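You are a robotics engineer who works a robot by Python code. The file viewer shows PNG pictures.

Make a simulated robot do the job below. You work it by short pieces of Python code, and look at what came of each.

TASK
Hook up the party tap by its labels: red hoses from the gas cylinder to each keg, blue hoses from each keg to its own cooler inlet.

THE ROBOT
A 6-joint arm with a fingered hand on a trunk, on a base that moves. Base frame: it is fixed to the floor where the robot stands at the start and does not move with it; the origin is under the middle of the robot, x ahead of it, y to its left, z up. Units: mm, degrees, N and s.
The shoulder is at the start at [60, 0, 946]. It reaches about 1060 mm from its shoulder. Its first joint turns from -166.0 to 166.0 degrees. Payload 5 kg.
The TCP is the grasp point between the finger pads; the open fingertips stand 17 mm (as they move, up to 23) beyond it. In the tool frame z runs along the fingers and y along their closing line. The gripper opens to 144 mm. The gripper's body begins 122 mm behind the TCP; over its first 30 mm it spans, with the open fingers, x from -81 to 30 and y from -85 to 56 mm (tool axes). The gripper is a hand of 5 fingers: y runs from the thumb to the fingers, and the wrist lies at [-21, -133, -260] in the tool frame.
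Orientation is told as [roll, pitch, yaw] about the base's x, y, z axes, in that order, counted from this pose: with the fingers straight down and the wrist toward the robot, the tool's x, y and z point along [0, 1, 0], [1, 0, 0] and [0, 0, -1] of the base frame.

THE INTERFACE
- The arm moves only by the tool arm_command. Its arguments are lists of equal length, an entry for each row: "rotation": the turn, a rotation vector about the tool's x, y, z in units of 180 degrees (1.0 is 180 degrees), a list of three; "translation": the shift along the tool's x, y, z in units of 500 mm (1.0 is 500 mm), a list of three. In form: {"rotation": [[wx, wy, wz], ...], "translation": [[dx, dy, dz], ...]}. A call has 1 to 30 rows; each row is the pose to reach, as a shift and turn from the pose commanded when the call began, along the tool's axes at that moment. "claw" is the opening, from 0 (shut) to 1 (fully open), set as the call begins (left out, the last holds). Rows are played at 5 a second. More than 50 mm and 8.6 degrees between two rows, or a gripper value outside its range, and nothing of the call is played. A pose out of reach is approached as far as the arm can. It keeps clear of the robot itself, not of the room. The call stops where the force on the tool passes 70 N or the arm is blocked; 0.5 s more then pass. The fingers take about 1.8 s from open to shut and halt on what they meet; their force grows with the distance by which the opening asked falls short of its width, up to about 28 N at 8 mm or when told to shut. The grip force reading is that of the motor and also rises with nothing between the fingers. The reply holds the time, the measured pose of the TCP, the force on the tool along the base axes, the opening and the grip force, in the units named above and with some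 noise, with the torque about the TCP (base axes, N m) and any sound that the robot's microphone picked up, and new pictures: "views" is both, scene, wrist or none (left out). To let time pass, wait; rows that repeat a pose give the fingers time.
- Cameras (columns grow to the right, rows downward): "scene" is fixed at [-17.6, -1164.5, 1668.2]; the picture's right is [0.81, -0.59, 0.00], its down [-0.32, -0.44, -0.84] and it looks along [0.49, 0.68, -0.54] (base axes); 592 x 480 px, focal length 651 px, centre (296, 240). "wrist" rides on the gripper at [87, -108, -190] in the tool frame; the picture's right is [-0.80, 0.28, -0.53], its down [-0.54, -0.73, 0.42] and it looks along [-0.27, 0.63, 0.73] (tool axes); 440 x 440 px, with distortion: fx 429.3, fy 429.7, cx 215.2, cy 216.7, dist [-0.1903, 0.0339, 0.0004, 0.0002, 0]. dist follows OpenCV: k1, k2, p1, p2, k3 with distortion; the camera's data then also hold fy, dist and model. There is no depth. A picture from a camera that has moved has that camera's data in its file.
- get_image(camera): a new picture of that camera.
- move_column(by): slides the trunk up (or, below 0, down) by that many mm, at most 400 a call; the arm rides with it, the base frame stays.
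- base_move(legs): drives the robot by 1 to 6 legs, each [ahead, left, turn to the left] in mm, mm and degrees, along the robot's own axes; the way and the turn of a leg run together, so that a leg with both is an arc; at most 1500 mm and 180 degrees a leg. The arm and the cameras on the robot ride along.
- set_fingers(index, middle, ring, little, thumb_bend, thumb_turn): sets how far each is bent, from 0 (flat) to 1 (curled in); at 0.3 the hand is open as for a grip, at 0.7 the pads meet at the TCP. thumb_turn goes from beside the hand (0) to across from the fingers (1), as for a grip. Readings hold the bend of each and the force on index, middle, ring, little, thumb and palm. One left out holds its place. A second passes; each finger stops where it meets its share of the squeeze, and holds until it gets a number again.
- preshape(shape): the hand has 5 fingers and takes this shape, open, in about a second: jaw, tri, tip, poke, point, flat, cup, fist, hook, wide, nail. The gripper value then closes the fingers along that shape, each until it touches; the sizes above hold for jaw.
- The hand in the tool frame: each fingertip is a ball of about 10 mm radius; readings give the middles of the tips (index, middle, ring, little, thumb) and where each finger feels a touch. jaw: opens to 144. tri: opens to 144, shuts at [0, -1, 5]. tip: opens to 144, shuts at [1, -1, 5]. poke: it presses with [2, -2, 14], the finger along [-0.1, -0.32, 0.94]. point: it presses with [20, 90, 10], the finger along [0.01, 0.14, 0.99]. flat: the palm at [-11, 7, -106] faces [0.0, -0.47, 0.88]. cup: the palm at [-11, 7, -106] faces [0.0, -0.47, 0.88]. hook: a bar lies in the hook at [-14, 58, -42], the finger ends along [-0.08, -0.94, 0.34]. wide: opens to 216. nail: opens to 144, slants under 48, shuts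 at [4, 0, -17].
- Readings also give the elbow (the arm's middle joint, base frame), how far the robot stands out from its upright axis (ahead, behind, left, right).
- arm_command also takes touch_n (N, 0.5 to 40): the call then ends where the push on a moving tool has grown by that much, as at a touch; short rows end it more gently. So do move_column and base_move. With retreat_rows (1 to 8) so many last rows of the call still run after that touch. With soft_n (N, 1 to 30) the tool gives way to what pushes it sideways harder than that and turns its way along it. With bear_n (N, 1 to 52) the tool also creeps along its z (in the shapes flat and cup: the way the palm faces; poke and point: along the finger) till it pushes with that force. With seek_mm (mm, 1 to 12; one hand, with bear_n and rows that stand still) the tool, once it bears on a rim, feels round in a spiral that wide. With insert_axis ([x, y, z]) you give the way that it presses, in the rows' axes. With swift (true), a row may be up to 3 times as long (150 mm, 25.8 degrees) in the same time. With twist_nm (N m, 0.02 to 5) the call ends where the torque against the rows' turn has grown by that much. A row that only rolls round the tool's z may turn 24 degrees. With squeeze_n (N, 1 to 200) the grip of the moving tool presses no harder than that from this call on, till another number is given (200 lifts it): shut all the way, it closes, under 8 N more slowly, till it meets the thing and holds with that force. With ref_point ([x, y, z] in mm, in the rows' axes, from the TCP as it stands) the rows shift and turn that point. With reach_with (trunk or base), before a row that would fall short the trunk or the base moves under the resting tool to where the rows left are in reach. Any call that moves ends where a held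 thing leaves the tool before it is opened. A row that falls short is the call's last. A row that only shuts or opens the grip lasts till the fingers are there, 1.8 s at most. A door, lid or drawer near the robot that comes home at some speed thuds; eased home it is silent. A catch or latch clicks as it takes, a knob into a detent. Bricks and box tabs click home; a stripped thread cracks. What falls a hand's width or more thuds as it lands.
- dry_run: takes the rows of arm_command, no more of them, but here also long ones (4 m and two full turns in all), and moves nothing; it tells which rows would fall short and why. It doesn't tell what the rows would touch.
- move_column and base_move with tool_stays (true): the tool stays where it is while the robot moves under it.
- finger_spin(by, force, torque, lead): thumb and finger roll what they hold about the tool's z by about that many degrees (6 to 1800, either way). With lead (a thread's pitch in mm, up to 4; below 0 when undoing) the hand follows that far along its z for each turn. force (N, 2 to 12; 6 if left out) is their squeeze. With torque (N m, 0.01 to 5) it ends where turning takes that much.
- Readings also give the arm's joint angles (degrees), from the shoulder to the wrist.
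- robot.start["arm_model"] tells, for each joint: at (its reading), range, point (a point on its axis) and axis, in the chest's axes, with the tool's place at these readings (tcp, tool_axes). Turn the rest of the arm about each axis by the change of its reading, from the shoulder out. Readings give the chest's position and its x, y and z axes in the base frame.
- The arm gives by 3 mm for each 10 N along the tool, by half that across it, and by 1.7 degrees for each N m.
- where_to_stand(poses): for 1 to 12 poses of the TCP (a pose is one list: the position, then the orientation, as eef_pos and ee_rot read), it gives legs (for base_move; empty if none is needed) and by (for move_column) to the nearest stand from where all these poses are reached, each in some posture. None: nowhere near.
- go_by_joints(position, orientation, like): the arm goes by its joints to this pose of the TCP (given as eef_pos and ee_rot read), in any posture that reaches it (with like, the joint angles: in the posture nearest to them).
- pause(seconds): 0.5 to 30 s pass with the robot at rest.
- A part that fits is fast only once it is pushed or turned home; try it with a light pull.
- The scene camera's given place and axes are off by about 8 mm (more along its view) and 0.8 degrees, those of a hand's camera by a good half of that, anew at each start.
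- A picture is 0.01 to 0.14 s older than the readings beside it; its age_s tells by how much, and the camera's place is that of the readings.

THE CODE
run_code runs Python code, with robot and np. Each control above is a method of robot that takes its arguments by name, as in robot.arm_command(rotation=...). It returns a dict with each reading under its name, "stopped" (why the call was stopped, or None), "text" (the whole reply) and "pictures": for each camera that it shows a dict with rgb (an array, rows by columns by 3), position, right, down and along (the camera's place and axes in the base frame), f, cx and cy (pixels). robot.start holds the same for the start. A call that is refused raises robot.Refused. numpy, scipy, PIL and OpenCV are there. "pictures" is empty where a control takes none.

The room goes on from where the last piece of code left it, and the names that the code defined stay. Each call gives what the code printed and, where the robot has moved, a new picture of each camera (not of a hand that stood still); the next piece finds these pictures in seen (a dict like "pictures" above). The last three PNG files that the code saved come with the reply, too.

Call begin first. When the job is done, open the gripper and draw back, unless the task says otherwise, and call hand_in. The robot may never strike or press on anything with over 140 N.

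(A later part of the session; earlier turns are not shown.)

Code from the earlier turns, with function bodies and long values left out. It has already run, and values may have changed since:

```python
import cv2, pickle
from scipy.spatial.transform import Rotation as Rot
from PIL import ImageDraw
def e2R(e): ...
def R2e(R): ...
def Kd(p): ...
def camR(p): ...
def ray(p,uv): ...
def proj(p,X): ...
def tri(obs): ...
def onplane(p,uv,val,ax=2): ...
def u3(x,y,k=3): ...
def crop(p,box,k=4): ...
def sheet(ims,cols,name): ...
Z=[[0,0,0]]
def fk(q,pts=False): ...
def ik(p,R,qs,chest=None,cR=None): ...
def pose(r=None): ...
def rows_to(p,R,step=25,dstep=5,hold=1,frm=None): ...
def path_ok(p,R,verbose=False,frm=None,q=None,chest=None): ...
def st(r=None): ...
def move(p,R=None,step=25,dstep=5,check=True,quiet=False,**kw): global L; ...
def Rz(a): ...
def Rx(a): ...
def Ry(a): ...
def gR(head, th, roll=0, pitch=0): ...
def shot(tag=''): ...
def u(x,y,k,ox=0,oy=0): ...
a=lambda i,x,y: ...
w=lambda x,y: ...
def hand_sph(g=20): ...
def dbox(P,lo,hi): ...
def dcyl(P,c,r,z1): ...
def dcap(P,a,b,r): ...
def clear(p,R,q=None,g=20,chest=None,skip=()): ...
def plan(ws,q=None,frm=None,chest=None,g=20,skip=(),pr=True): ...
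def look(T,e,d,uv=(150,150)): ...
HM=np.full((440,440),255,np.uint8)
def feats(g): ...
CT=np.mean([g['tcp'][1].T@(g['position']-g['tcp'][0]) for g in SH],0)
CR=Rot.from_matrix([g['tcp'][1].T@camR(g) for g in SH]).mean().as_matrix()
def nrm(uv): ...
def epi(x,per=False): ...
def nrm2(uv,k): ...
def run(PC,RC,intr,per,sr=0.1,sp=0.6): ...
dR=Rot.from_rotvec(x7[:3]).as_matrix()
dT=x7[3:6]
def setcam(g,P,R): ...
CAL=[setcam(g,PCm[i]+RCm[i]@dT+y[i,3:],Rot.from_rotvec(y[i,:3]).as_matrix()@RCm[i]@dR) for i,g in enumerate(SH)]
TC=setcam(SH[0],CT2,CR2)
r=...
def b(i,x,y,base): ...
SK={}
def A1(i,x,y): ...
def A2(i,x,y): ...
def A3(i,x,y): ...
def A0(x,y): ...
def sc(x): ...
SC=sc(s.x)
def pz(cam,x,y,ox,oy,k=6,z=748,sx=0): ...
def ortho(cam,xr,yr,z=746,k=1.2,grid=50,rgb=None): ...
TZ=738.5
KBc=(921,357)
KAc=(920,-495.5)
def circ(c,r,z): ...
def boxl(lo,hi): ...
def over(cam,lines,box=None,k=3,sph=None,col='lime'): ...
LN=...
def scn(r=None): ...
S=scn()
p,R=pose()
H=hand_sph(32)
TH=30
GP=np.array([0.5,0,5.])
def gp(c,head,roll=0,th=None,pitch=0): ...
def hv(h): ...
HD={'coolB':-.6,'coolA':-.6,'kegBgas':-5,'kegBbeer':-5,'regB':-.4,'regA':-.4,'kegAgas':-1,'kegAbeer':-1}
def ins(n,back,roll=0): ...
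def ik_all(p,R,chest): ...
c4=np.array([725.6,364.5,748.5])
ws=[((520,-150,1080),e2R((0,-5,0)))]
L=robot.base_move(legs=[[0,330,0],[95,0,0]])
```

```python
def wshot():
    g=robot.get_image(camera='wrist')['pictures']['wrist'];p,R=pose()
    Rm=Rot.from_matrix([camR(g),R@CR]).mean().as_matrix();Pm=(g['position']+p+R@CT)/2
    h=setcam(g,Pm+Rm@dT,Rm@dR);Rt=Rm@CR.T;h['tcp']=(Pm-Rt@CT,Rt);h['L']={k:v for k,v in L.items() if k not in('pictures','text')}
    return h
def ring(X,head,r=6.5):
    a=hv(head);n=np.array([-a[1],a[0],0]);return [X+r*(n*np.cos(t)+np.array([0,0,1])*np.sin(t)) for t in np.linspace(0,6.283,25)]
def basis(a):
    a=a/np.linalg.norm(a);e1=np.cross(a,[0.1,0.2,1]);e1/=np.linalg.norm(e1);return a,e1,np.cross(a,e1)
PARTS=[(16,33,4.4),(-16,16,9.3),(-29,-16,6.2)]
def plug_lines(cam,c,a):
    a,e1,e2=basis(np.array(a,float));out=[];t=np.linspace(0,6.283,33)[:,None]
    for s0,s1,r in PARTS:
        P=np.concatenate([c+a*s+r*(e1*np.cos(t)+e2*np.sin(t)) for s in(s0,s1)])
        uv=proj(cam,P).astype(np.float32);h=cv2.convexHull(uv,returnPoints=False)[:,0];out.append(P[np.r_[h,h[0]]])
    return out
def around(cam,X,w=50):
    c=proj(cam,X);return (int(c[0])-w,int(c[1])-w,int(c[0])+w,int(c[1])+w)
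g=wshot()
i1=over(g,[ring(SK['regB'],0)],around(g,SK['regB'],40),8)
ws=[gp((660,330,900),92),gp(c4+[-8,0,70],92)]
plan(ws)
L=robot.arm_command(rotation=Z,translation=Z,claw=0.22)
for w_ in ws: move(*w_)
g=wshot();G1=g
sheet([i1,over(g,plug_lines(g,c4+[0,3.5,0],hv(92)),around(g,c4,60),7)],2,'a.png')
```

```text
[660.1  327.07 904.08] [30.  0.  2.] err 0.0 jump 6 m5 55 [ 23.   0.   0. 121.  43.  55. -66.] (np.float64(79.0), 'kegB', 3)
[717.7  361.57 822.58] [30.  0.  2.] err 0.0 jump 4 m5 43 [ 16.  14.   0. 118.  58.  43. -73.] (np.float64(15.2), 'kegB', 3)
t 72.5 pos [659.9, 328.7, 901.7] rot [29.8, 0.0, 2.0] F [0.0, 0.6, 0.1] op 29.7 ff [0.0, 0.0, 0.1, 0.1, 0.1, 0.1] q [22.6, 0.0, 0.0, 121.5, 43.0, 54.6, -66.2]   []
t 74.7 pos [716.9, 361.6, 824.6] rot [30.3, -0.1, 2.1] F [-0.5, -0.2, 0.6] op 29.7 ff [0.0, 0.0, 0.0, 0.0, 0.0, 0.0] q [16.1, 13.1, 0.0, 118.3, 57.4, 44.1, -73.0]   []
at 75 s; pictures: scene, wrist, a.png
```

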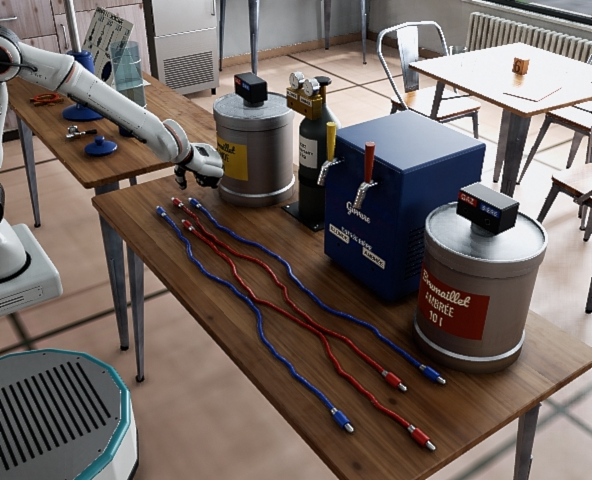

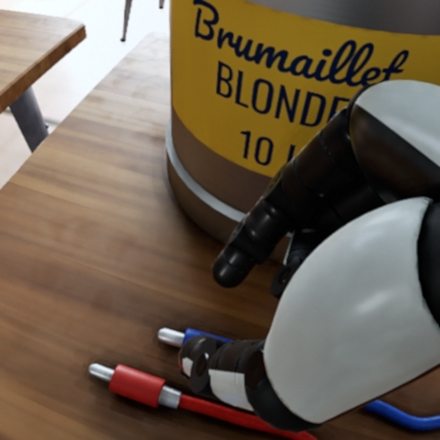

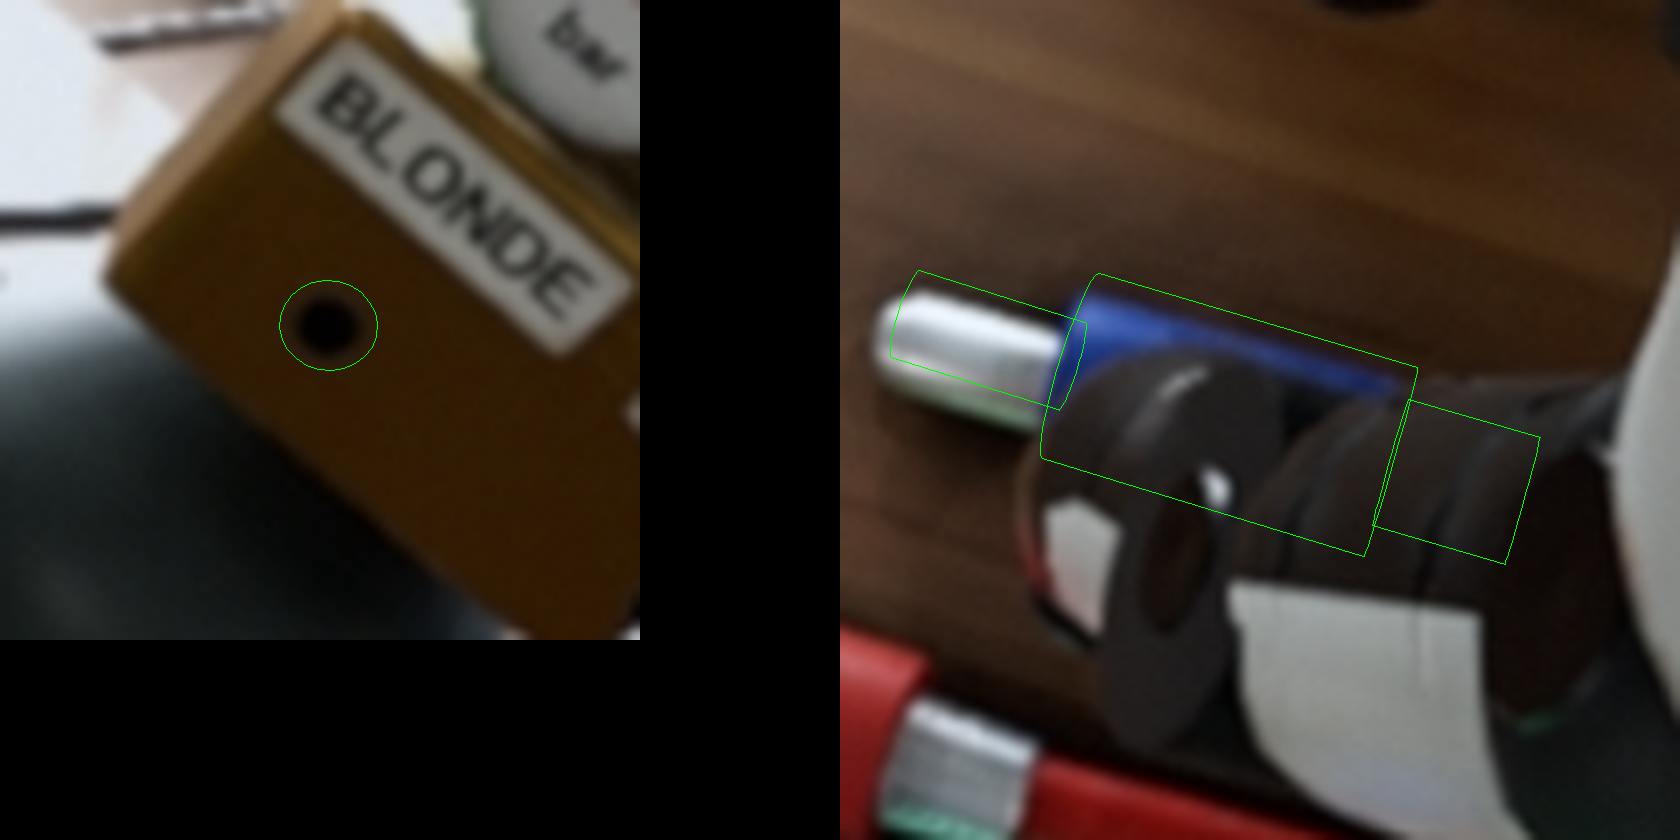

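```python
move(*gp(c4+[-65,-30,50],92));G2=wshot()
move(*gp(c4+[-60,-20,90],92,th=5));G3=wshot()
from scipy.optimize import minimize
from scipy.ndimage import map_coordinates, gaussian_filter
def featim(cam,col):
    I=cam['rgb'].astype(float);s=I.sum(2)+25
    f=(I[...,2]-I[...,0])/s if col=='b' else (I[...,0]-1.7*I[...,1])/s
    f=np.clip(f/0.35,0,1)
    m=np.clip((np.log(I[...,1:].min(2)+5)-np.log(35))/1.3,0,1.2)
    return f,m
def pproj(cam,P):
    Xc=(P-cam['position'])@cam['_R'];n=Xc[:,:2]/Xc[:,2:];r2=(n**2).sum(1,keepdims=True);K,D=cam['_K']
    return n*(1+D[0]*r2+D[1]*r2*r2)*[K[0,0],K[1,1]]+K[:2,2]
def plug_score(cam,F,c,a,parts=None,w=0.9):
    parts=parts or PARTS
    v=cam['position']-c;dist=np.linalg.norm(v);v=v-a*(v@a);v/=np.linalg.norm(v);e=np.cross(a,v);d=w*dist/cam['f']
    tot=0
    def S(f,P): uv=pproj(cam,P);return map_coordinates(f,[uv[:,1],uv[:,0]],order=1,mode='nearest')
    for k,(s0,s1,r) in enumerate(parts):
        f=F[0] if k==1 else F[1]
        s=np.linspace(s0+1.5,s1-(4 if k==0 else 1.5),14 if k==1 else 7)[:,None]
        for sg in(1,-1): tot+=(S(f,c+a*s+sg*e*(r-d))-S(f,c+a*s+sg*e*(r+d))).sum()
    t=np.linspace(-1.2,1.2,9)[:,None];s0,s1,r=parts[1];fw=(cam['position']-c)@a
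    for sE,sg in((s1,1),(s0,-1)):
        if fw*sg<sE*sg: rim=r*(v*np.cos(t)+e*np.sin(t))
        else: rim=parts[0 if sg>0 else 2][2]*(v*np.cos(t)+e*np.sin(t))
        tot+=(S(F[0],c+a*(sE-sg*d)+rim)-S(F[0],c+a*(sE+sg*d)+rim)).sum()
    tp=e*np.linspace(-1.5,1.5,4)[:,None];tot+=(S(F[1],c+a*(parts[0][1]+1-d)+tp)-S(F[1],c+a*(parts[0][1]+1+d)+tp)).sum()
    return tot
def prep(cam): cam['_R']=camR(cam);cam['_K']=Kd(cam);return cam
def fit_table(cams,col,c,head,freez=False,rad=False):
    Fs=[featim(prep(g),col) for g in cams];x=np.r_[c,head,0,0,0,0,0]
    def unpack(x): return x[:3],hv(x[3]),[(16+x[7],33+x[8],PARTS[0][2]+x[4]),(-16-x[7],16+x[7],PARTS[1][2]+x[5]),(-29,-16-x[7],PARTS[2][2]+x[6])]
    idx=[0,1,3]+([2] if freez else [])
    for w in (4,2,1):
        if rad and w==1: idx=idx+[4,5,6,7,8]
        def f(y): z=x.copy();z[idx]=y;return -sum(plug_score(g,F,*unpack(z),w=w) for g,F in zip(cams,Fs))
        s=minimize(f,x[idx],method='Nelder-Mead',options=dict(initial_simplex=np.r_[[x[idx]],x[idx]+np.eye(len(idx))*w*.7],xatol=.03,fatol=.01,maxfev=1500));x[idx]=s.x
    return x,-s.fun
PL={}
for n,col,c,h in[('L4','b',(725.5,368,747),92),('L3','r',(685,401,747),91),('L2','r',(648,264,747),89),('L1','b',(621,378,747),84)]:
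    cams=[g for g in[G2,G3,CAL[5],CAL[4]] if (lambda q:20<q[0]<260 and 20<q[1]<420 and HM[int(q[1]),int(q[0])])(proj(g,c))]
    x,sc_=fit_table(cams,col,c,h,True,True);PL[n]=x;print(n,len(cams),x,sc_)
sheet([over(g,plug_lines(g,PL['L4'][:3],hv(PL['L4'][3]))+plug_lines(g,PL['L3'][:3],hv(PL['L3'][3])),around(g,c4+[-20,20,0],75),6) for g in(G2,G3)],2,'a.png')
```

```text
t 75.9 pos [661.3, 329.4, 803.4] rot [30.2, 0.2, 2.0] F [0.6, 0.6, 0.7] op 29.7 ff [0.0, 0.0, 0.1, 0.1, 0.0, 0.1] q [22.3, 9.7, 0.0, 126.6, 59.4, 47.0, -82.9]   []
t 77.5 pos [664.1, 345.0, 844.4] rot [5.1, 0.0, 1.9] F [0.2, -0.4, 0.4] op 29.7 ff [0.0, 0.0, 0.0, 0.0, 0.1, 0.0] q [5.4, -3.2, 0.0, 127.8, 19.3, 23.9, -33.0]   []
L4 4 [723.41 368.48 749.46  92.81   0.65   0.67  -0.37  -0.06   0.45] 183.6410365566883
L3 3 [683 401 749  91   0   0   0   0   0] 75.55235335394336
L2 2 [650 266 746  87   0   0   0   0   0] 54.1012278623038
L1 3 [620 379 749  85   0   0   0   0   0] 121.02143354247107
at 78 s; pictures: scene, wrist, a.png
```

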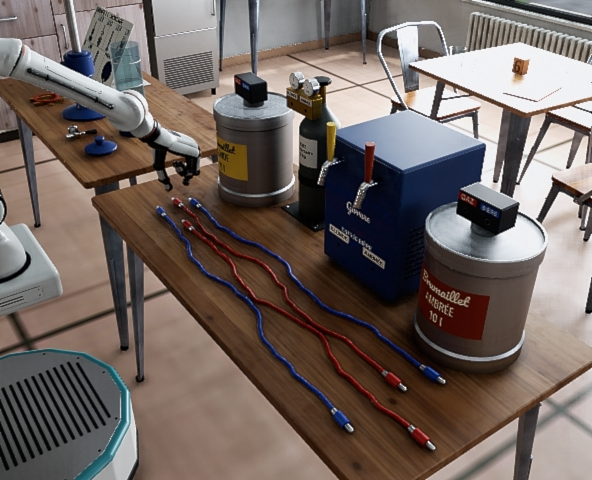

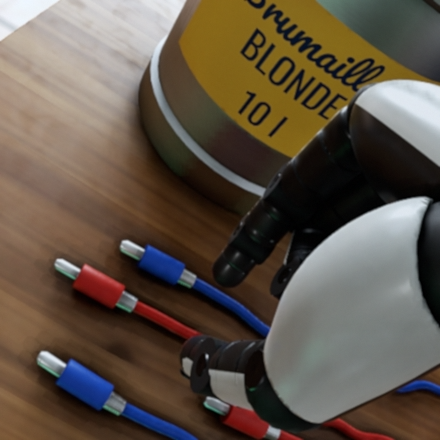

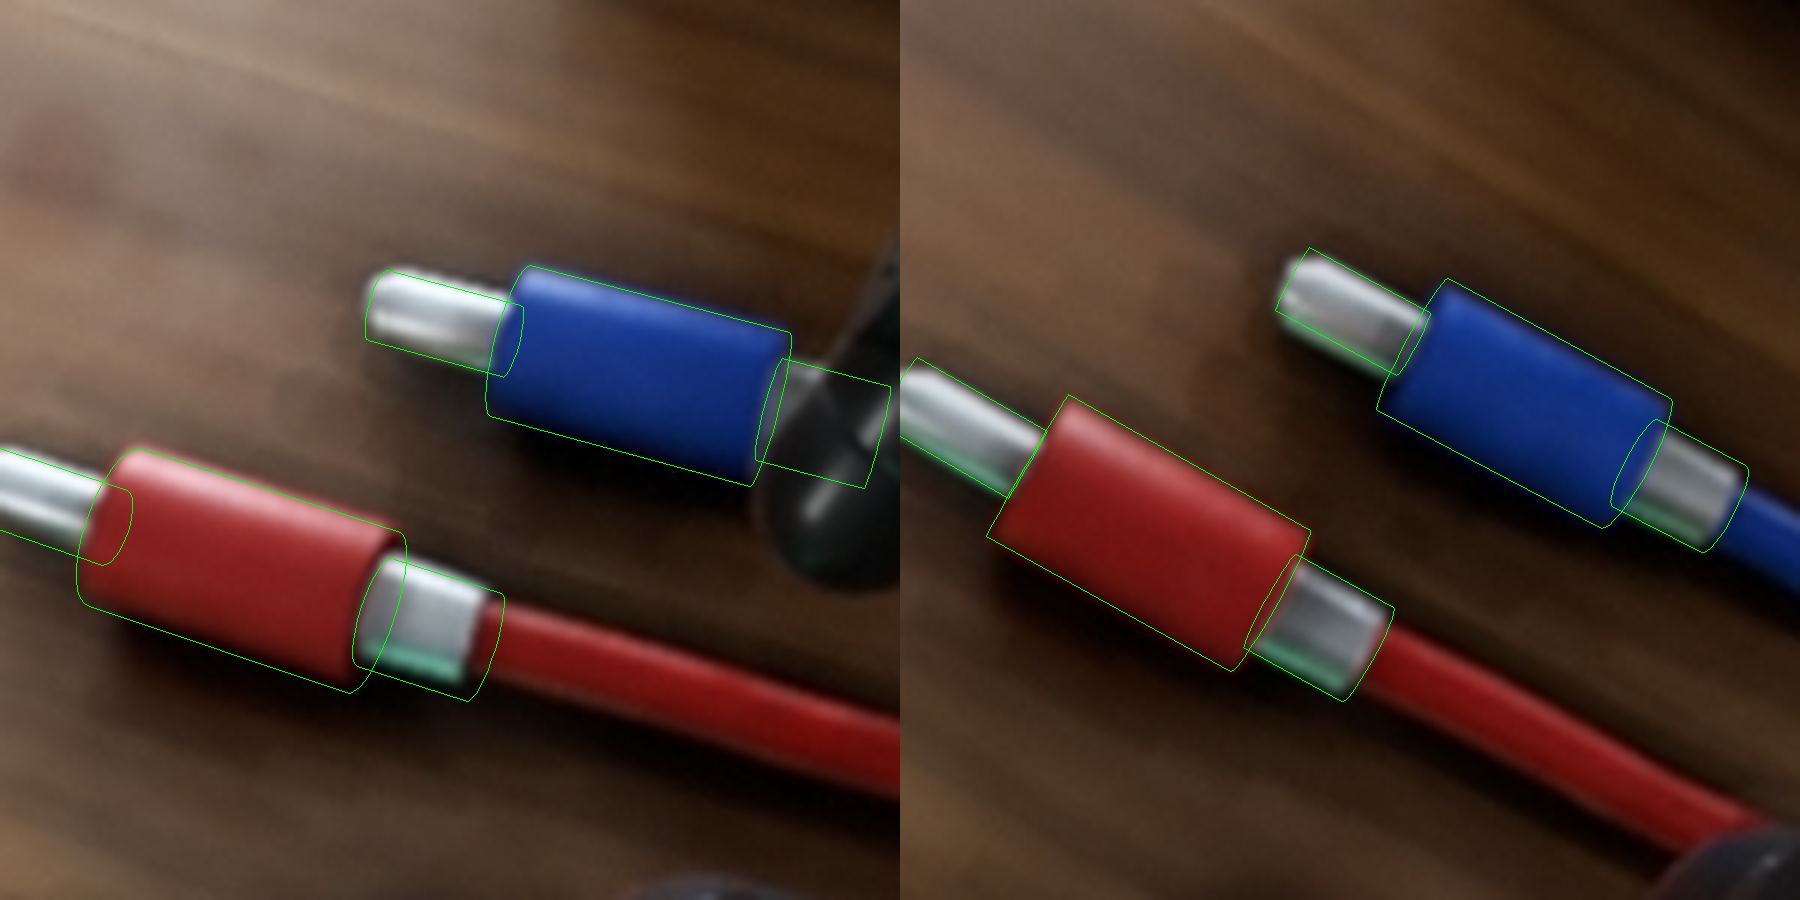

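```python
for n,col,c,h in[('L4','b',(723.5,368,749.),92),('L3','r',(683,401,749.),91),('L1','b',(620,378,749.),84)]:
    cams=[g for g in[G2,G3,CAL[5],CAL[4]] if (lambda q:20<q[0]<260 and 20<q[1]<420 and HM[int(q[1]),int(q[0])])(proj(g,c))]
    x,sc_=fit_table(cams,col,c,h,True,True);PL[n]=x;print(n,len(cams),x,sc_)
PARTS=[(16,33,4.6),(-16,16,9.3),(-28,-16,5.9)]
c=PL['L4'][:3]-hv(92.8)*3
move(*gp(c+[0,0,45],92.8))
move(*gp(c+[0,0,14],92.8),step=12)
print(L['fingertips'])
move(*gp(c+[0,0,-4],92.8),step=1.5,touch_n=3)
print(L['text'])
```

```text
L4 4 [723.42 368.47 749.45  92.72   0.61   0.67  -0.44  -0.07   0.57] 183.6957176950441
L3 3 [682.72 401.08 751.13  91.6   -0.01   1.67  -0.3   -0.23  -0.04] 93.9639624534102
L1 3 [619.5  378.4  750.71  85.9    0.78   0.44  -0.4   -0.05   0.42] 138.4945034118645
t 79.1 pos [723.3, 359.7, 798.6] rot [29.7, -0.1, 2.9] F [0.0, -0.5, -0.1] op 29.7 ff [0.1, 0.0, 0.0, 0.1, 0.0, 0.0] q [15.8, 16.9, 0.0, 117.5, 61.0, 42.8, -77.7]   []
t 80.0 pos [724.2, 365.3, 765.4] rot [29.8, 0.0, 2.9] F [0.5, -0.4, -0.8] op 29.7 ff [0.0, 0.0, 0.1, 0.0, 0.0, 0.0] q [15.2, 20.5, 0.0, 118.1, 67.1, 41.3, -83.7]   []
[[-0.5, 24.9, 6.4], [-12.1, -6.6, -67.1], [-35.1, -10.1, -79.6], [-50.4, -12.0, -87.9], [0.0, -26.5, 3.8]]
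t 82.1 pos [725.7, 364.1, 758.6] rot [29.7, 0.0, 2.9] F [-0.1, -0.5, 0.2] op 30.9 ff [0.1, 0.1, 0.0, 0.1, 0.9, 0.0] q [15.4, 21.5, 0.0, 118.0, 68.1, 41.1, -85.0] STOP: stopped in row 8: the force on the tool changed by as much as was asked; the commanded pose now lies on the row's line, as far along as the tool got []
clock: 82.1
eef_pos: [725.7, 364.1, 758.6]
ee_rot: [29.7, 0.0, 2.9]
force: [-0.1, -0.5, 0.2]
ft_torque: [0.01, 0.03, -0.01]
opening: 30.9
gripper_force: 0.0
shape: tip
bend: [0.6, 0.93, 0.95, 0.96, 0.61, 1.0]
finger forces: [0.1, 0.1, 0.0, 0.1, 0.9, 0.0]
fingertips: [[-0.5, 24.9, 6.4], [-12.1, -6.6, -67.1], [-35.1, -10.1, -79.6], [-50.4, -12.0, -87.9], [0.0, -26.5, 3.8]]
touch: [-, -, -, -, [-7.6, -29.1, 17.2]]
joint angles: [15.4, 21.5, 0.0, 118.0, 68.1, 41.1, -85.0]
elbow: [311.5, 290.5, 1259.7]
joints allow a turn about the tool's z of: [20.0, -90.0]
trunk travel left (down, up): [-355.0, 235.0]
robot x, y, heading: [96.4, 335.2, -0.6]
stands out: [696.0, 319.0, 319.0, 319.0]
chest position: [96.1, 334.7, 945.8]
chest axes: [[1.0, -0.0064, -0.001], [0.0064, 1.0, -0.0001], [0.001, 0.0001, 1.0]]
stopped in row 8: the force on the tool changed by as much as was asked; the commanded pose now lies on the row's line, as far along as the tool got
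at 82 s; pictures: scene, wrist
```

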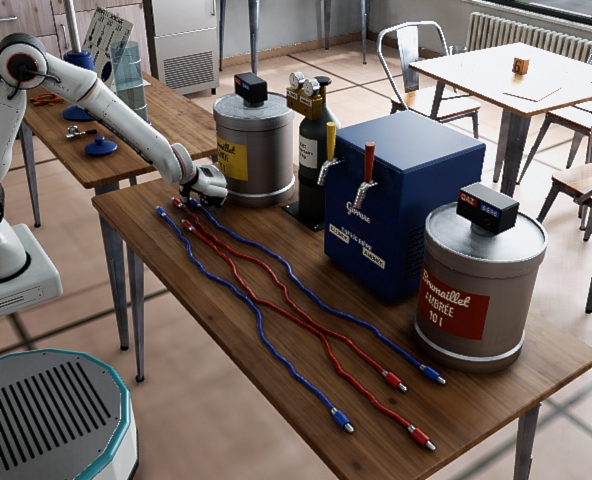

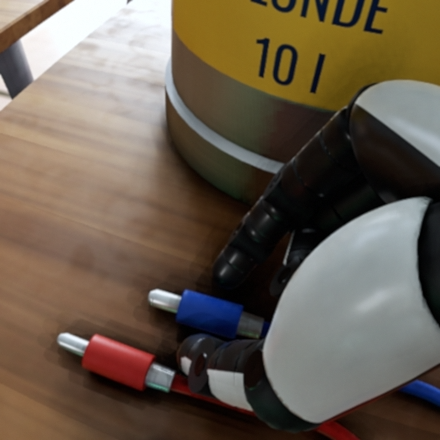

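```python
TZ=740
def grip(claw,n=2,**kw):
    global L
    L=robot.arm_command(rotation=Z*n,translation=Z*n,claw=claw,**kw);st();print('  grip',L['gripper_force'],'tips',L['fingertips'][0],L['fingertips'][4],'touch',L.get('touch'),'T',L['ft_torque']);return L
grip(0,4,squeeze_n=6)
grip(0,4,squeeze_n=200)
g=wshot()
crop(g,(130,230,310,410),5).save('a.png')
```

```text
t 84.0 pos [725.8, 364.2, 758.6] rot [29.7, -0.1, 2.9] F [-1.0, 0.3, 0.5] op 10.7 ff [2.9, 0.1, 0.0, 0.0, 3.1, 0.0] q [15.4, 21.5, 0.0, 118.1, 68.3, 41.1, -85.2]   []
  grip 2.9 tips [1.0, 14.1, 5.2] [-0.3, -19.2, 4.4] touch [[-0.8, 6.2, 8.7], None, None, None, [-1.4, -10.6, 8.5]] T [-0.01, 0.0, 0.03]
t 85.1 pos [725.8, 364.2, 758.4] rot [29.7, -0.1, 2.9] F [0.5, 0.0, 1.0] op 10.6 ff [10.3, 0.1, 0.1, 0.1, 10.5, 0.0] q [15.4, 21.5, 0.0, 118.1, 68.3, 41.1, -85.3]   []
  grip 12.5 tips [2.1, 12.7, 6.0] [0.0, -17.5, 3.7] touch [[0.3, 6.4, 8.8], None, None, None, [-1.4, -10.1, 7.8]] T [-0.03, -0.02, 0.0]
at 85 s; pictures: scene, wrist, a.png
```

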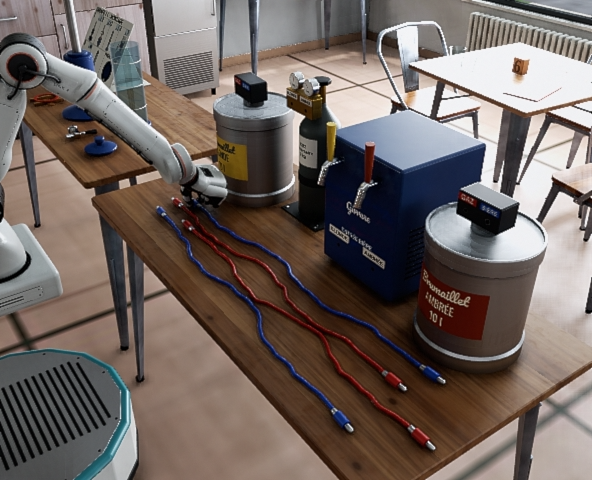

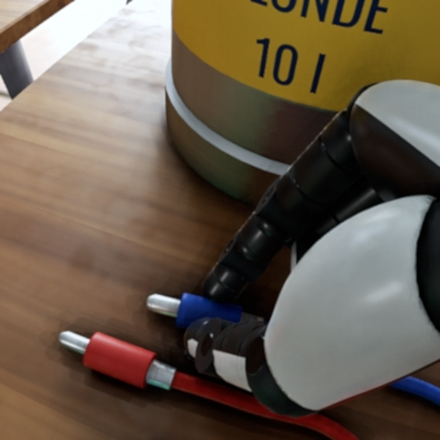

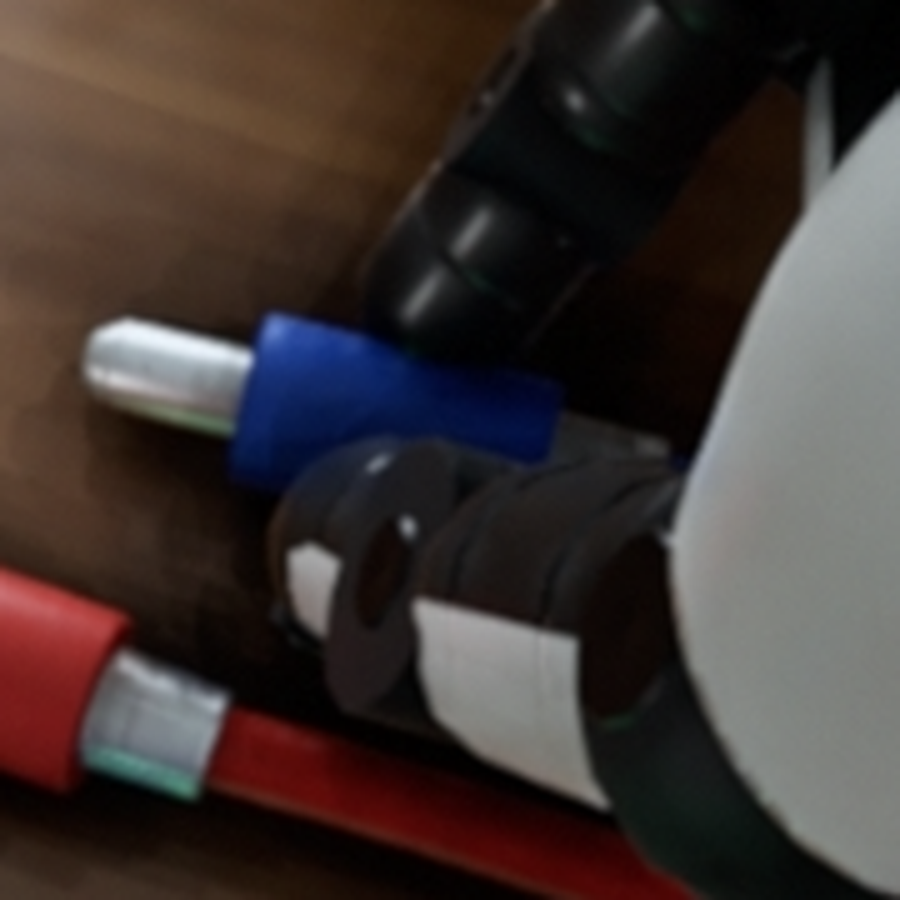

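```python
grip(0,8)
TCc=prep(dict(TC))
def dirv(th,ya): t=np.radians(th);y=np.radians(ya);return np.array([np.cos(t)*np.cos(y),np.sin(y),np.sin(t)*np.cos(y)])
def fit_hand(g,col,x0=None,show=True):
    cam=dict(TCc);cam['rgb']=g['rgb'];F=featim(cam,col);Lr=g['L']
    t=Lr['touch'];mid=(np.array(t[0])+np.array(t[4]))/2 if t[0] is not None and t[4] is not None else np.array([0,-1.,8.5])
    # x: offset along axis, y, offset across (outward), tilt, yaw
    def unpack(x):
        a=dirv(x[3],x[4]);n=np.array([-np.sin(np.radians(x[3])),0,np.cos(np.radians(x[3]))]);return mid+a*x[0]+np.array([0,x[1],0])+n*x[2],a
    x=np.array([2,0,2,TH,0.]) if x0 is None else np.array(x0,float)
    for w in(3,1.8,1):
        f=lambda y:-plug_score(cam,F,*unpack(y),w=w)+0.5*(y[1]/0.7)**2+0.5*((y[2]-2)/1.5)**2+0.5*(y[4]/4)**2
        s=minimize(f,x,method='Nelder-Mead',options=dict(initial_simplex=np.r_[[x],x+np.diag([1,.5,.5,3,2])*w],xatol=.03,fatol=.01,maxfev=1500));x=s.x
    c,a=unpack(x);print('inhand x',x,'c',c,'a',a,'tip',c+34*a,'score',round(-s.fun,1))
    return c,a,x,over(cam,plug_lines(cam,c,a),(130,240,290,380),6)
r0=fit_hand(wshot(),'b')
p,R=pose();move(p+[-3,0,30],R,step=6)
print(L['touch'])
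r1=fit_hand(wshot(),'b')
sheet([r0[3],r1[3]],2,'a.png')
```

```text
t 86.8 pos [725.7, 364.1, 758.8] rot [29.9, 0.0, 2.8] F [-0.3, 0.3, 1.6] op 8.1 ff [10.5, 0.1, 0.0, 0.0, 11.6, 0.0] q [15.4, 21.4, 0.0, 118.1, 68.3, 41.1, -85.2]   []
  grip 12.5 tips [2.1, 12.7, 6.0] [1.8, -16.7, 3.5] touch [[-0.9, 6.2, 8.6], None, None, None, [-1.4, -9.2, 7.2]] T [0.03, 0.01, 0.0]
inhand x [ 2.86 -0.54  2.35 26.18 -4.23] c [ 0.38 -2.25 11.27] a [ 0.89 -0.07  0.44] tip [30.81 -4.76 26.22] score 30.5
t 88.3 pos [722.7, 363.5, 787.8] rot [30.0, 0.0, 2.8] F [-0.3, 0.6, 0.3] op 8.2 ff [10.5, 0.0, 0.1, 0.1, 10.7, 0.0] q [15.6, 17.9, 0.0, 118.1, 63.1, 42.5, -79.4]   []
[[0.9, 6.5, 8.0], None, None, None, [0.2, -9.2, 7.1]]
inhand x [ 1.51 -0.77  4.68 25.08 -2.69] c [-0.07 -2.19 12.43] a [ 0.9  -0.05  0.42] tip [30.69 -3.79 26.82] score 26.8
at 88 s; pictures: scene, wrist, a.png
```

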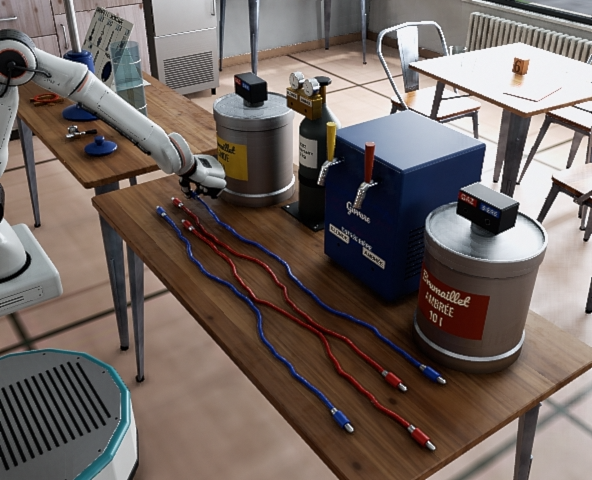

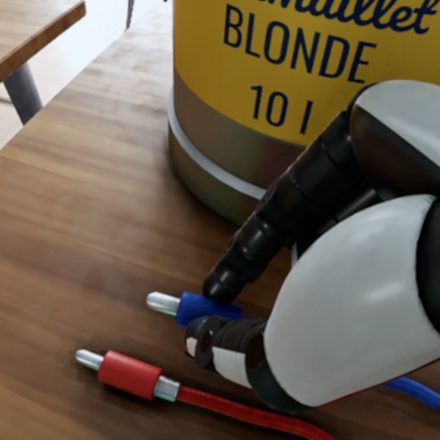

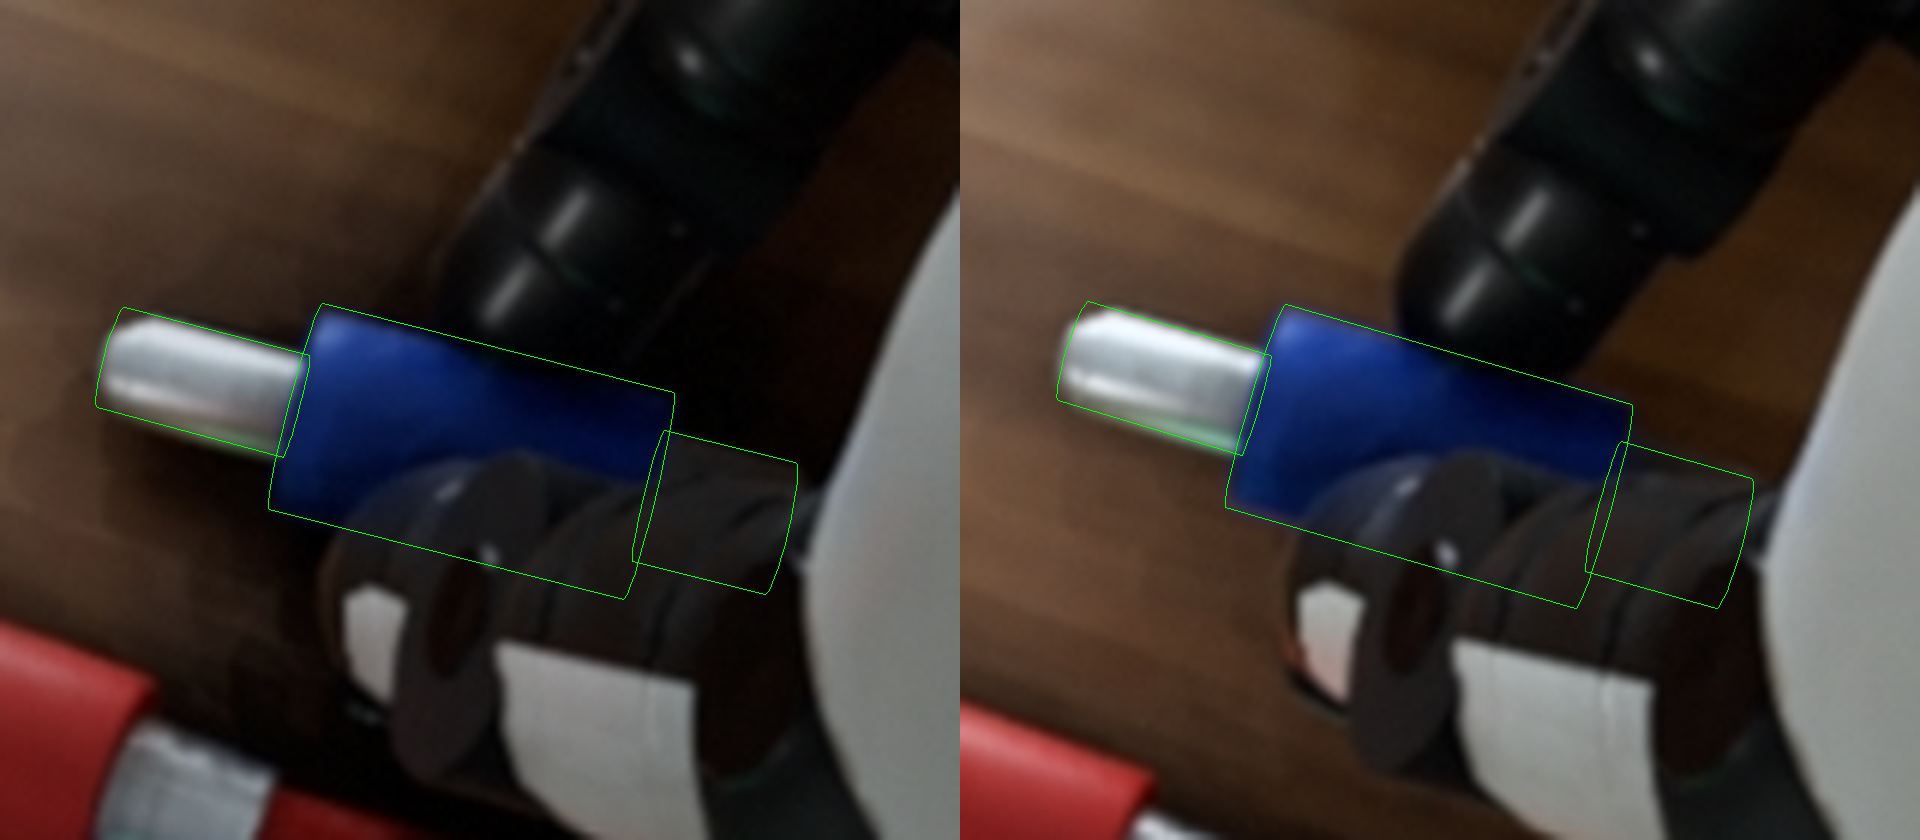

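```python
GP=np.array([-0.5,-1.5,10.5])
ws=[gp((710,365,860),80),gp((700,350,960),45)]
plan(ws,g=15)
ims=[]
for w_ in ws:
    move(*w_,step=12,dstep=3);print(L['touch'])
    r1=fit_hand(wshot(),'b');ims.append(r1[3])
sheet(ims,2,'a.png')
```

```text
[710.64 360.   869.34] [ 30.   0. -10.] err 0.0 jump 10 m5 34 [ 14.   3.   0. 124.  56.  34. -54.] (np.float64(16.5), 'kegB', 3)
[697.65 345.53 969.34] [ 30.   0. -45.] err 0.0 jump 30 m5 20 [ -0. -15.   0. 126. -27.  28.  63.] (np.float64(41.1), 'kegB', 3)
t 90.4 pos [709.7, 360.3, 870.2] rot [30.3, 0.1, -10.0] F [-0.8, -0.2, 0.2] op 7.4 ff [16.8, 0.0, 0.0, 0.0, 16.5, 0.1] q [13.5, 2.9, 0.0, 123.6, 55.3, 34.0, -53.3]   []
[[0.2, 5.8, 8.1], None, None, None, [-0.4, -9.4, 7.5]]
inhand x [ 2.17 -0.36  4.41 23.74 -0.92] c [ 0.12 -2.19 12.71] a [ 0.92 -0.02  0.4 ] tip [31.24 -2.73 26.39] score 26.2
t 92.3 pos [707.0, 354.4, 906.5] rot [30.3, 0.0, -23.6] F [-0.8, -0.3, 0.2] op 0.0 ff [0.0, 0.0, 0.0, 0.0, 0.0, 0.0] q [9.5, -5.7, 0.0, 127.0, 40.4, 23.3, -20.4] STOP: stopped in row 6: the held thing left the tool; the commanded pose is now the measured one []
Traceback (most recent call last):
  File "code27", line 7, in <module>
    move(*w_,step=12,dstep=3);print(L['touch'])
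                                    ~^^^^^^^^^
KeyError: 'touch'
at 92 s; pictures: scene, wrist
```

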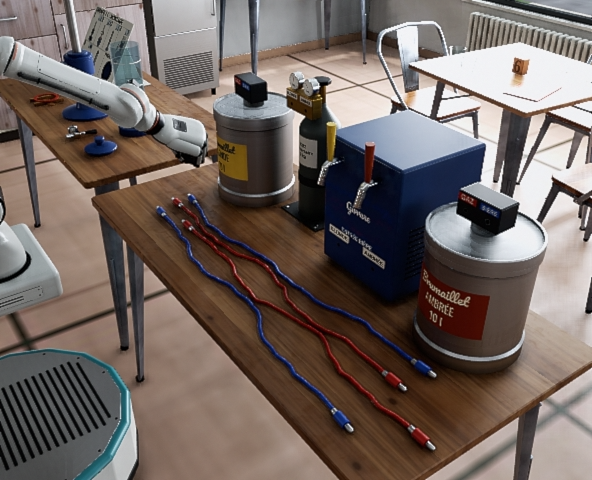

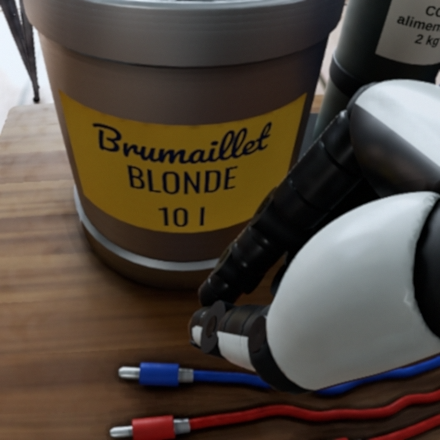

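```python
g=wshot()
c=onplane(g,(160,374),749.3);print(c)
L=robot.arm_command(rotation=Z,translation=Z,claw=0.22)
GP=np.array([-0.5,-1.0,10.])
move(*gp(c+[-55,-35,70],90,th=15));G=wshot()
x,sc_=fit_table([G,g],'b',np.r_[c[:2],749.3],90.);print(x,sc_);PL['L4']=x
over(G,plug_lines(G,x[:3],hv(x[3])),around(G,x[:3],75),6).save('a.png')
```

```text
[728.97 392.99 749.3 ]
t 95.1 pos [671.3, 356.2, 830.5] rot [14.8, -0.2, 0.1] F [0.0, -0.4, 0.2] op 32.9 ff [0.0, 0.0, 0.0, 0.0, 0.1, 0.0] q [9.4, 0.5, 0.0, 127.6, 42.5, 27.4, -52.9]   []
[728.48 393.71 749.3   81.36   0.     0.     0.     0.     0.  ] 82.98614551524392
at 95 s; pictures: scene, wrist, a.png
```

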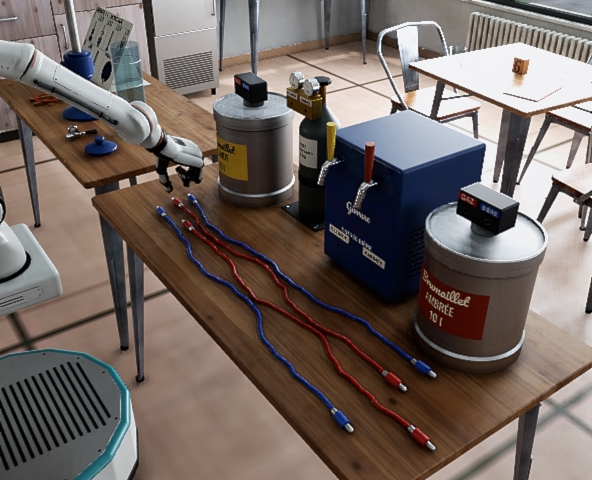

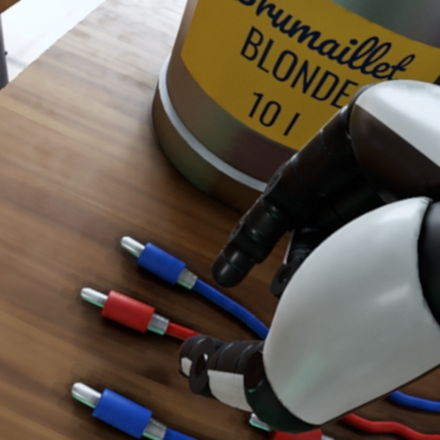

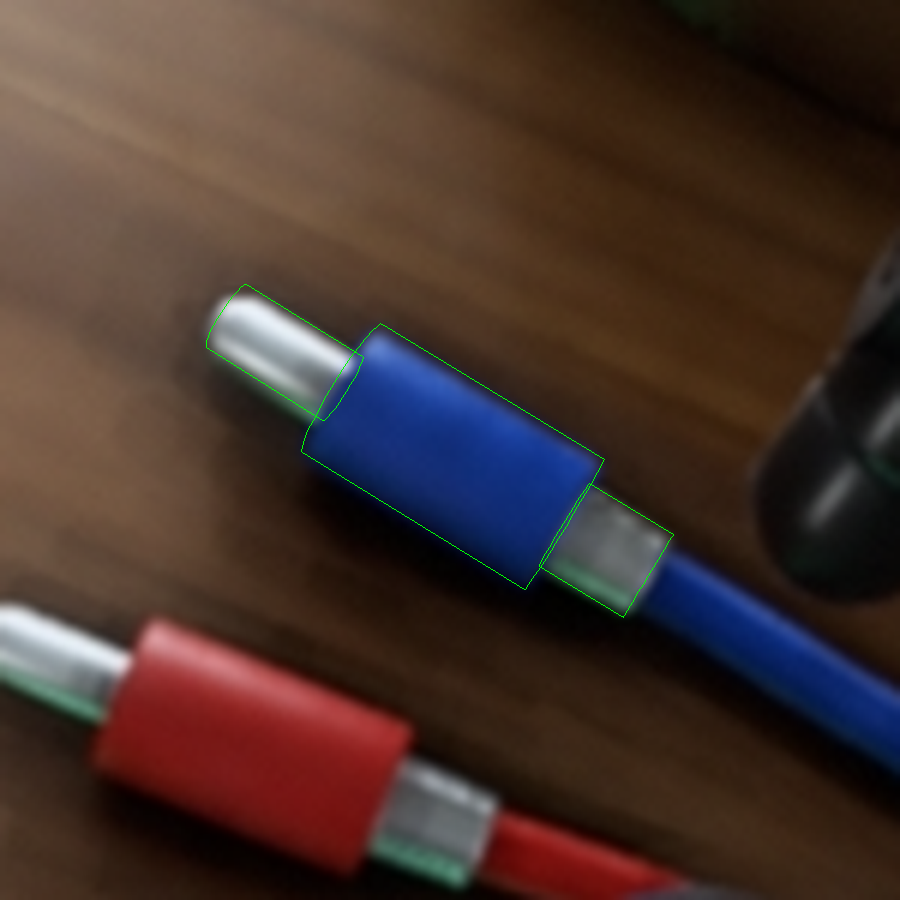

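```python
PARTS=[(16,33,4.5),(-16,16,9.1),(-28,-16,5.9)];PZ=749.2
def down(c,head,th,roll=0,above=30,touch=3,depth=4):
    move(*gp(np.array(c)+[0,0,above],head,roll,th),quiet=True)
    move(*gp(np.array(c)+[0,0,8],head,roll,th),step=8,touch_n=5,quiet=True)
    if not L['stopped']: move(*gp(np.array(c)-[0,0,depth],head,roll,th),step=1.2,touch_n=touch)
    p,R=pose();t=L.get('touch')
    print(' tips z',[round((p+R@np.array(L['fingertips'][i]))[2],1) for i in(0,4)],'touch',t,[np.round(p+R@np.array(k),1) for k in (t or []) if k is not None])
c=PL['L4'][:3];h=PL['L4'][3]
print(clear(*gp(c,h,th=10),g=26)[:3])
down(c,h,10)
grip(0,6,squeeze_n=10)
r=fit_hand(wshot(),'b',[0,0,2,10,0])
p,R=pose();move(p+[0,0,3],R,step=3)
move(p+[12,105,3],Rz(4)@R,step=10);print(L.get('touch'))
r2=fit_hand(wshot(),'b',[0,0,2,10,0]);sheet([r[3],r2[3]],2,'a.png')
```

```text
[(np.float64(4.5), 'table', 0), (np.float64(5.9), 'kegB', 3), (np.float64(194.6), 'cplB', 19)]
Traceback (most recent call last):
  File "code29", line 11, in <module>
    down(c,h,10)
    ~~~~^^^^^^^^
  File "code29", line 4, in down
    move(*gp(np.array(c)+[0,0,above],head,roll,th),quiet=True)
    ~~~~^^^^^^^^^^^^^^^^^^^^^^^^^^^^^^^^^^^^^^^^^^^^^^^^^^^^^^
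  File "code5", line 29, in move
    if w>2 or j>30: raise Exception(f'path bad worst {w:.1f} jump {j:.1f} m5 {m5:.1f} q {q}')
                    ^^^^^^^^^^^^^^^^^^^^^^^^^^^^^^^^^^^^^^^^^^^^^^^^^^^^^^^^^^^^^^^^^^^^^^^^^
Exception: path bad worst 0.0 jump 36.4 m5 11.6 q [ -1.93  10.13   0.   121.84   7.19  11.61   1.33]
at 95 s; pictures: none, as the robot has not moved
```

```python
def column(by,stay=True):
    global L
    L=robot.move_column(by=by,tool_stays=stay);st();print('  chest',L['chest position'])
column(-130)
plan([gp(c+[0,0,30],h,0,10),gp(c,h,0,10),gp(c+[12,105,3],h+4,0,10)],g=26)
down(c,h,10)
grip(0,6,squeeze_n=10)
r=fit_hand(wshot(),'b',[0,0,2,10,0])
p,R=pose();move(p+[0,0,3],R,step=3)
move(p+[12,105,3],Rz(4)@R,step=10);print(L.get('touch'))
r2=fit_hand(wshot(),'b',[0,0,2,10,0]);sheet([r[3],r2[3]],2,'a.png')
```

```text
t 97.5 pos [671.9, 355.2, 830.6] rot [14.9, -0.2, 0.0] F [0.1, -0.7, 0.5] op 32.9 ff [0.1, 0.0, 0.0, 0.0, 0.0, 0.1] q [9.4, -8.2, 0.0, 117.1, 17.4, 45.0, -34.2]   []
  chest [95.9, 333.9, 818.8]
[729.28 392.33 789.23] [10.  0. -9.] err 0.0 jump 14 m5 32 [ -2.   0.   0. 114.  -5.  32.   3.] (np.float64(5.9), 'kegB', 3)
[729.28 392.33 759.23] [10.  0. -9.] err 0.0 jump 5 m5 28 [ -2.   2.   0. 116.  -3.  28.   3.] (np.float64(4.5), 'table', 0)
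[741.37 497.39 762.23] [10.  0. -5.] err 0.0 jump 5 m5 28 [-14.   6.   0. 111. -15.  29.  20.] (np.float64(5.2), 'table', 0)
t 103.4 pos [729.7, 392.0, 758.6] rot [9.7, 0.1, -8.6] F [-0.4, 0.1, 0.3] op 33.3 ff [0.0, 0.1, 0.0, 0.0, 0.4, 0.1] q [-2.1, 2.3, 0.0, 115.8, -3.6, 27.8, 3.8] STOP: stopped in row 10: the force on the tool changed by as much as was asked; the commanded pose now lies on the row's line, as far along as the tool got []
 tips z [np.float64(754.3), np.float64(754.3)] touch [None, None, None, None, [-7.8, -30.6, 16.7]] [array([698.7, 391.8, 740.9])]
t 106.0 pos [728.6, 390.8, 758.5] rot [9.7, 0.1, -8.6] F [-0.7, 0.1, 0.6] op 13.4 ff [7.3, 0.0, 0.0, 0.1, 7.8, 0.1] q [-2.1, 2.2, 0.0, 116.0, -3.5, 27.7, 3.8]   []
  grip 9.8 tips [0.7, 15.8, 5.1] [0.2, -16.0, 4.1] touch [[-0.2, 8.8, 8.1], None, None, None, [-0.2, -8.0, 8.1]] T [-0.01, 0.03, 0.0]
inhand x [ 0.52 -0.01  1.5   9.09 -2.47] c [0.08 0.37 9.66] a [ 0.99 -0.04  0.16] tip [33.62 -1.1  15.03] score 30.5
t 106.5 pos [729.7, 391.7, 760.8] rot [9.7, 0.0, -8.6] F [-1.1, 1.0, 0.3] op 13.3 ff [7.2, 0.0, 0.0, 0.1, 7.3, 0.1] q [-2.1, 2.0, 0.0, 115.6, -3.8, 28.2, 3.9]   []
t 109.4 pos [738.9, 495.5, 760.4] rot [9.7, 0.0, -4.4] F [0.4, 0.4, 0.2] op 13.5 ff [8.3, 0.0, 0.1, 0.0, 7.7, 0.0] q [-13.8, 6.0, 0.0, 111.0, -15.0, 29.1, 19.5]   []
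[[0.1, 9.2, 8.3], None, None, None, [0.2, -7.9, 7.1]]
inhand x [ 0.6  -0.35  1.68  3.73 -4.65] c [0.63 0.26 9.41] a [ 0.99 -0.08  0.06] tip [34.45 -2.5  11.62] score 30.6
at 109 s; pictures: scene, wrist, a.png
```

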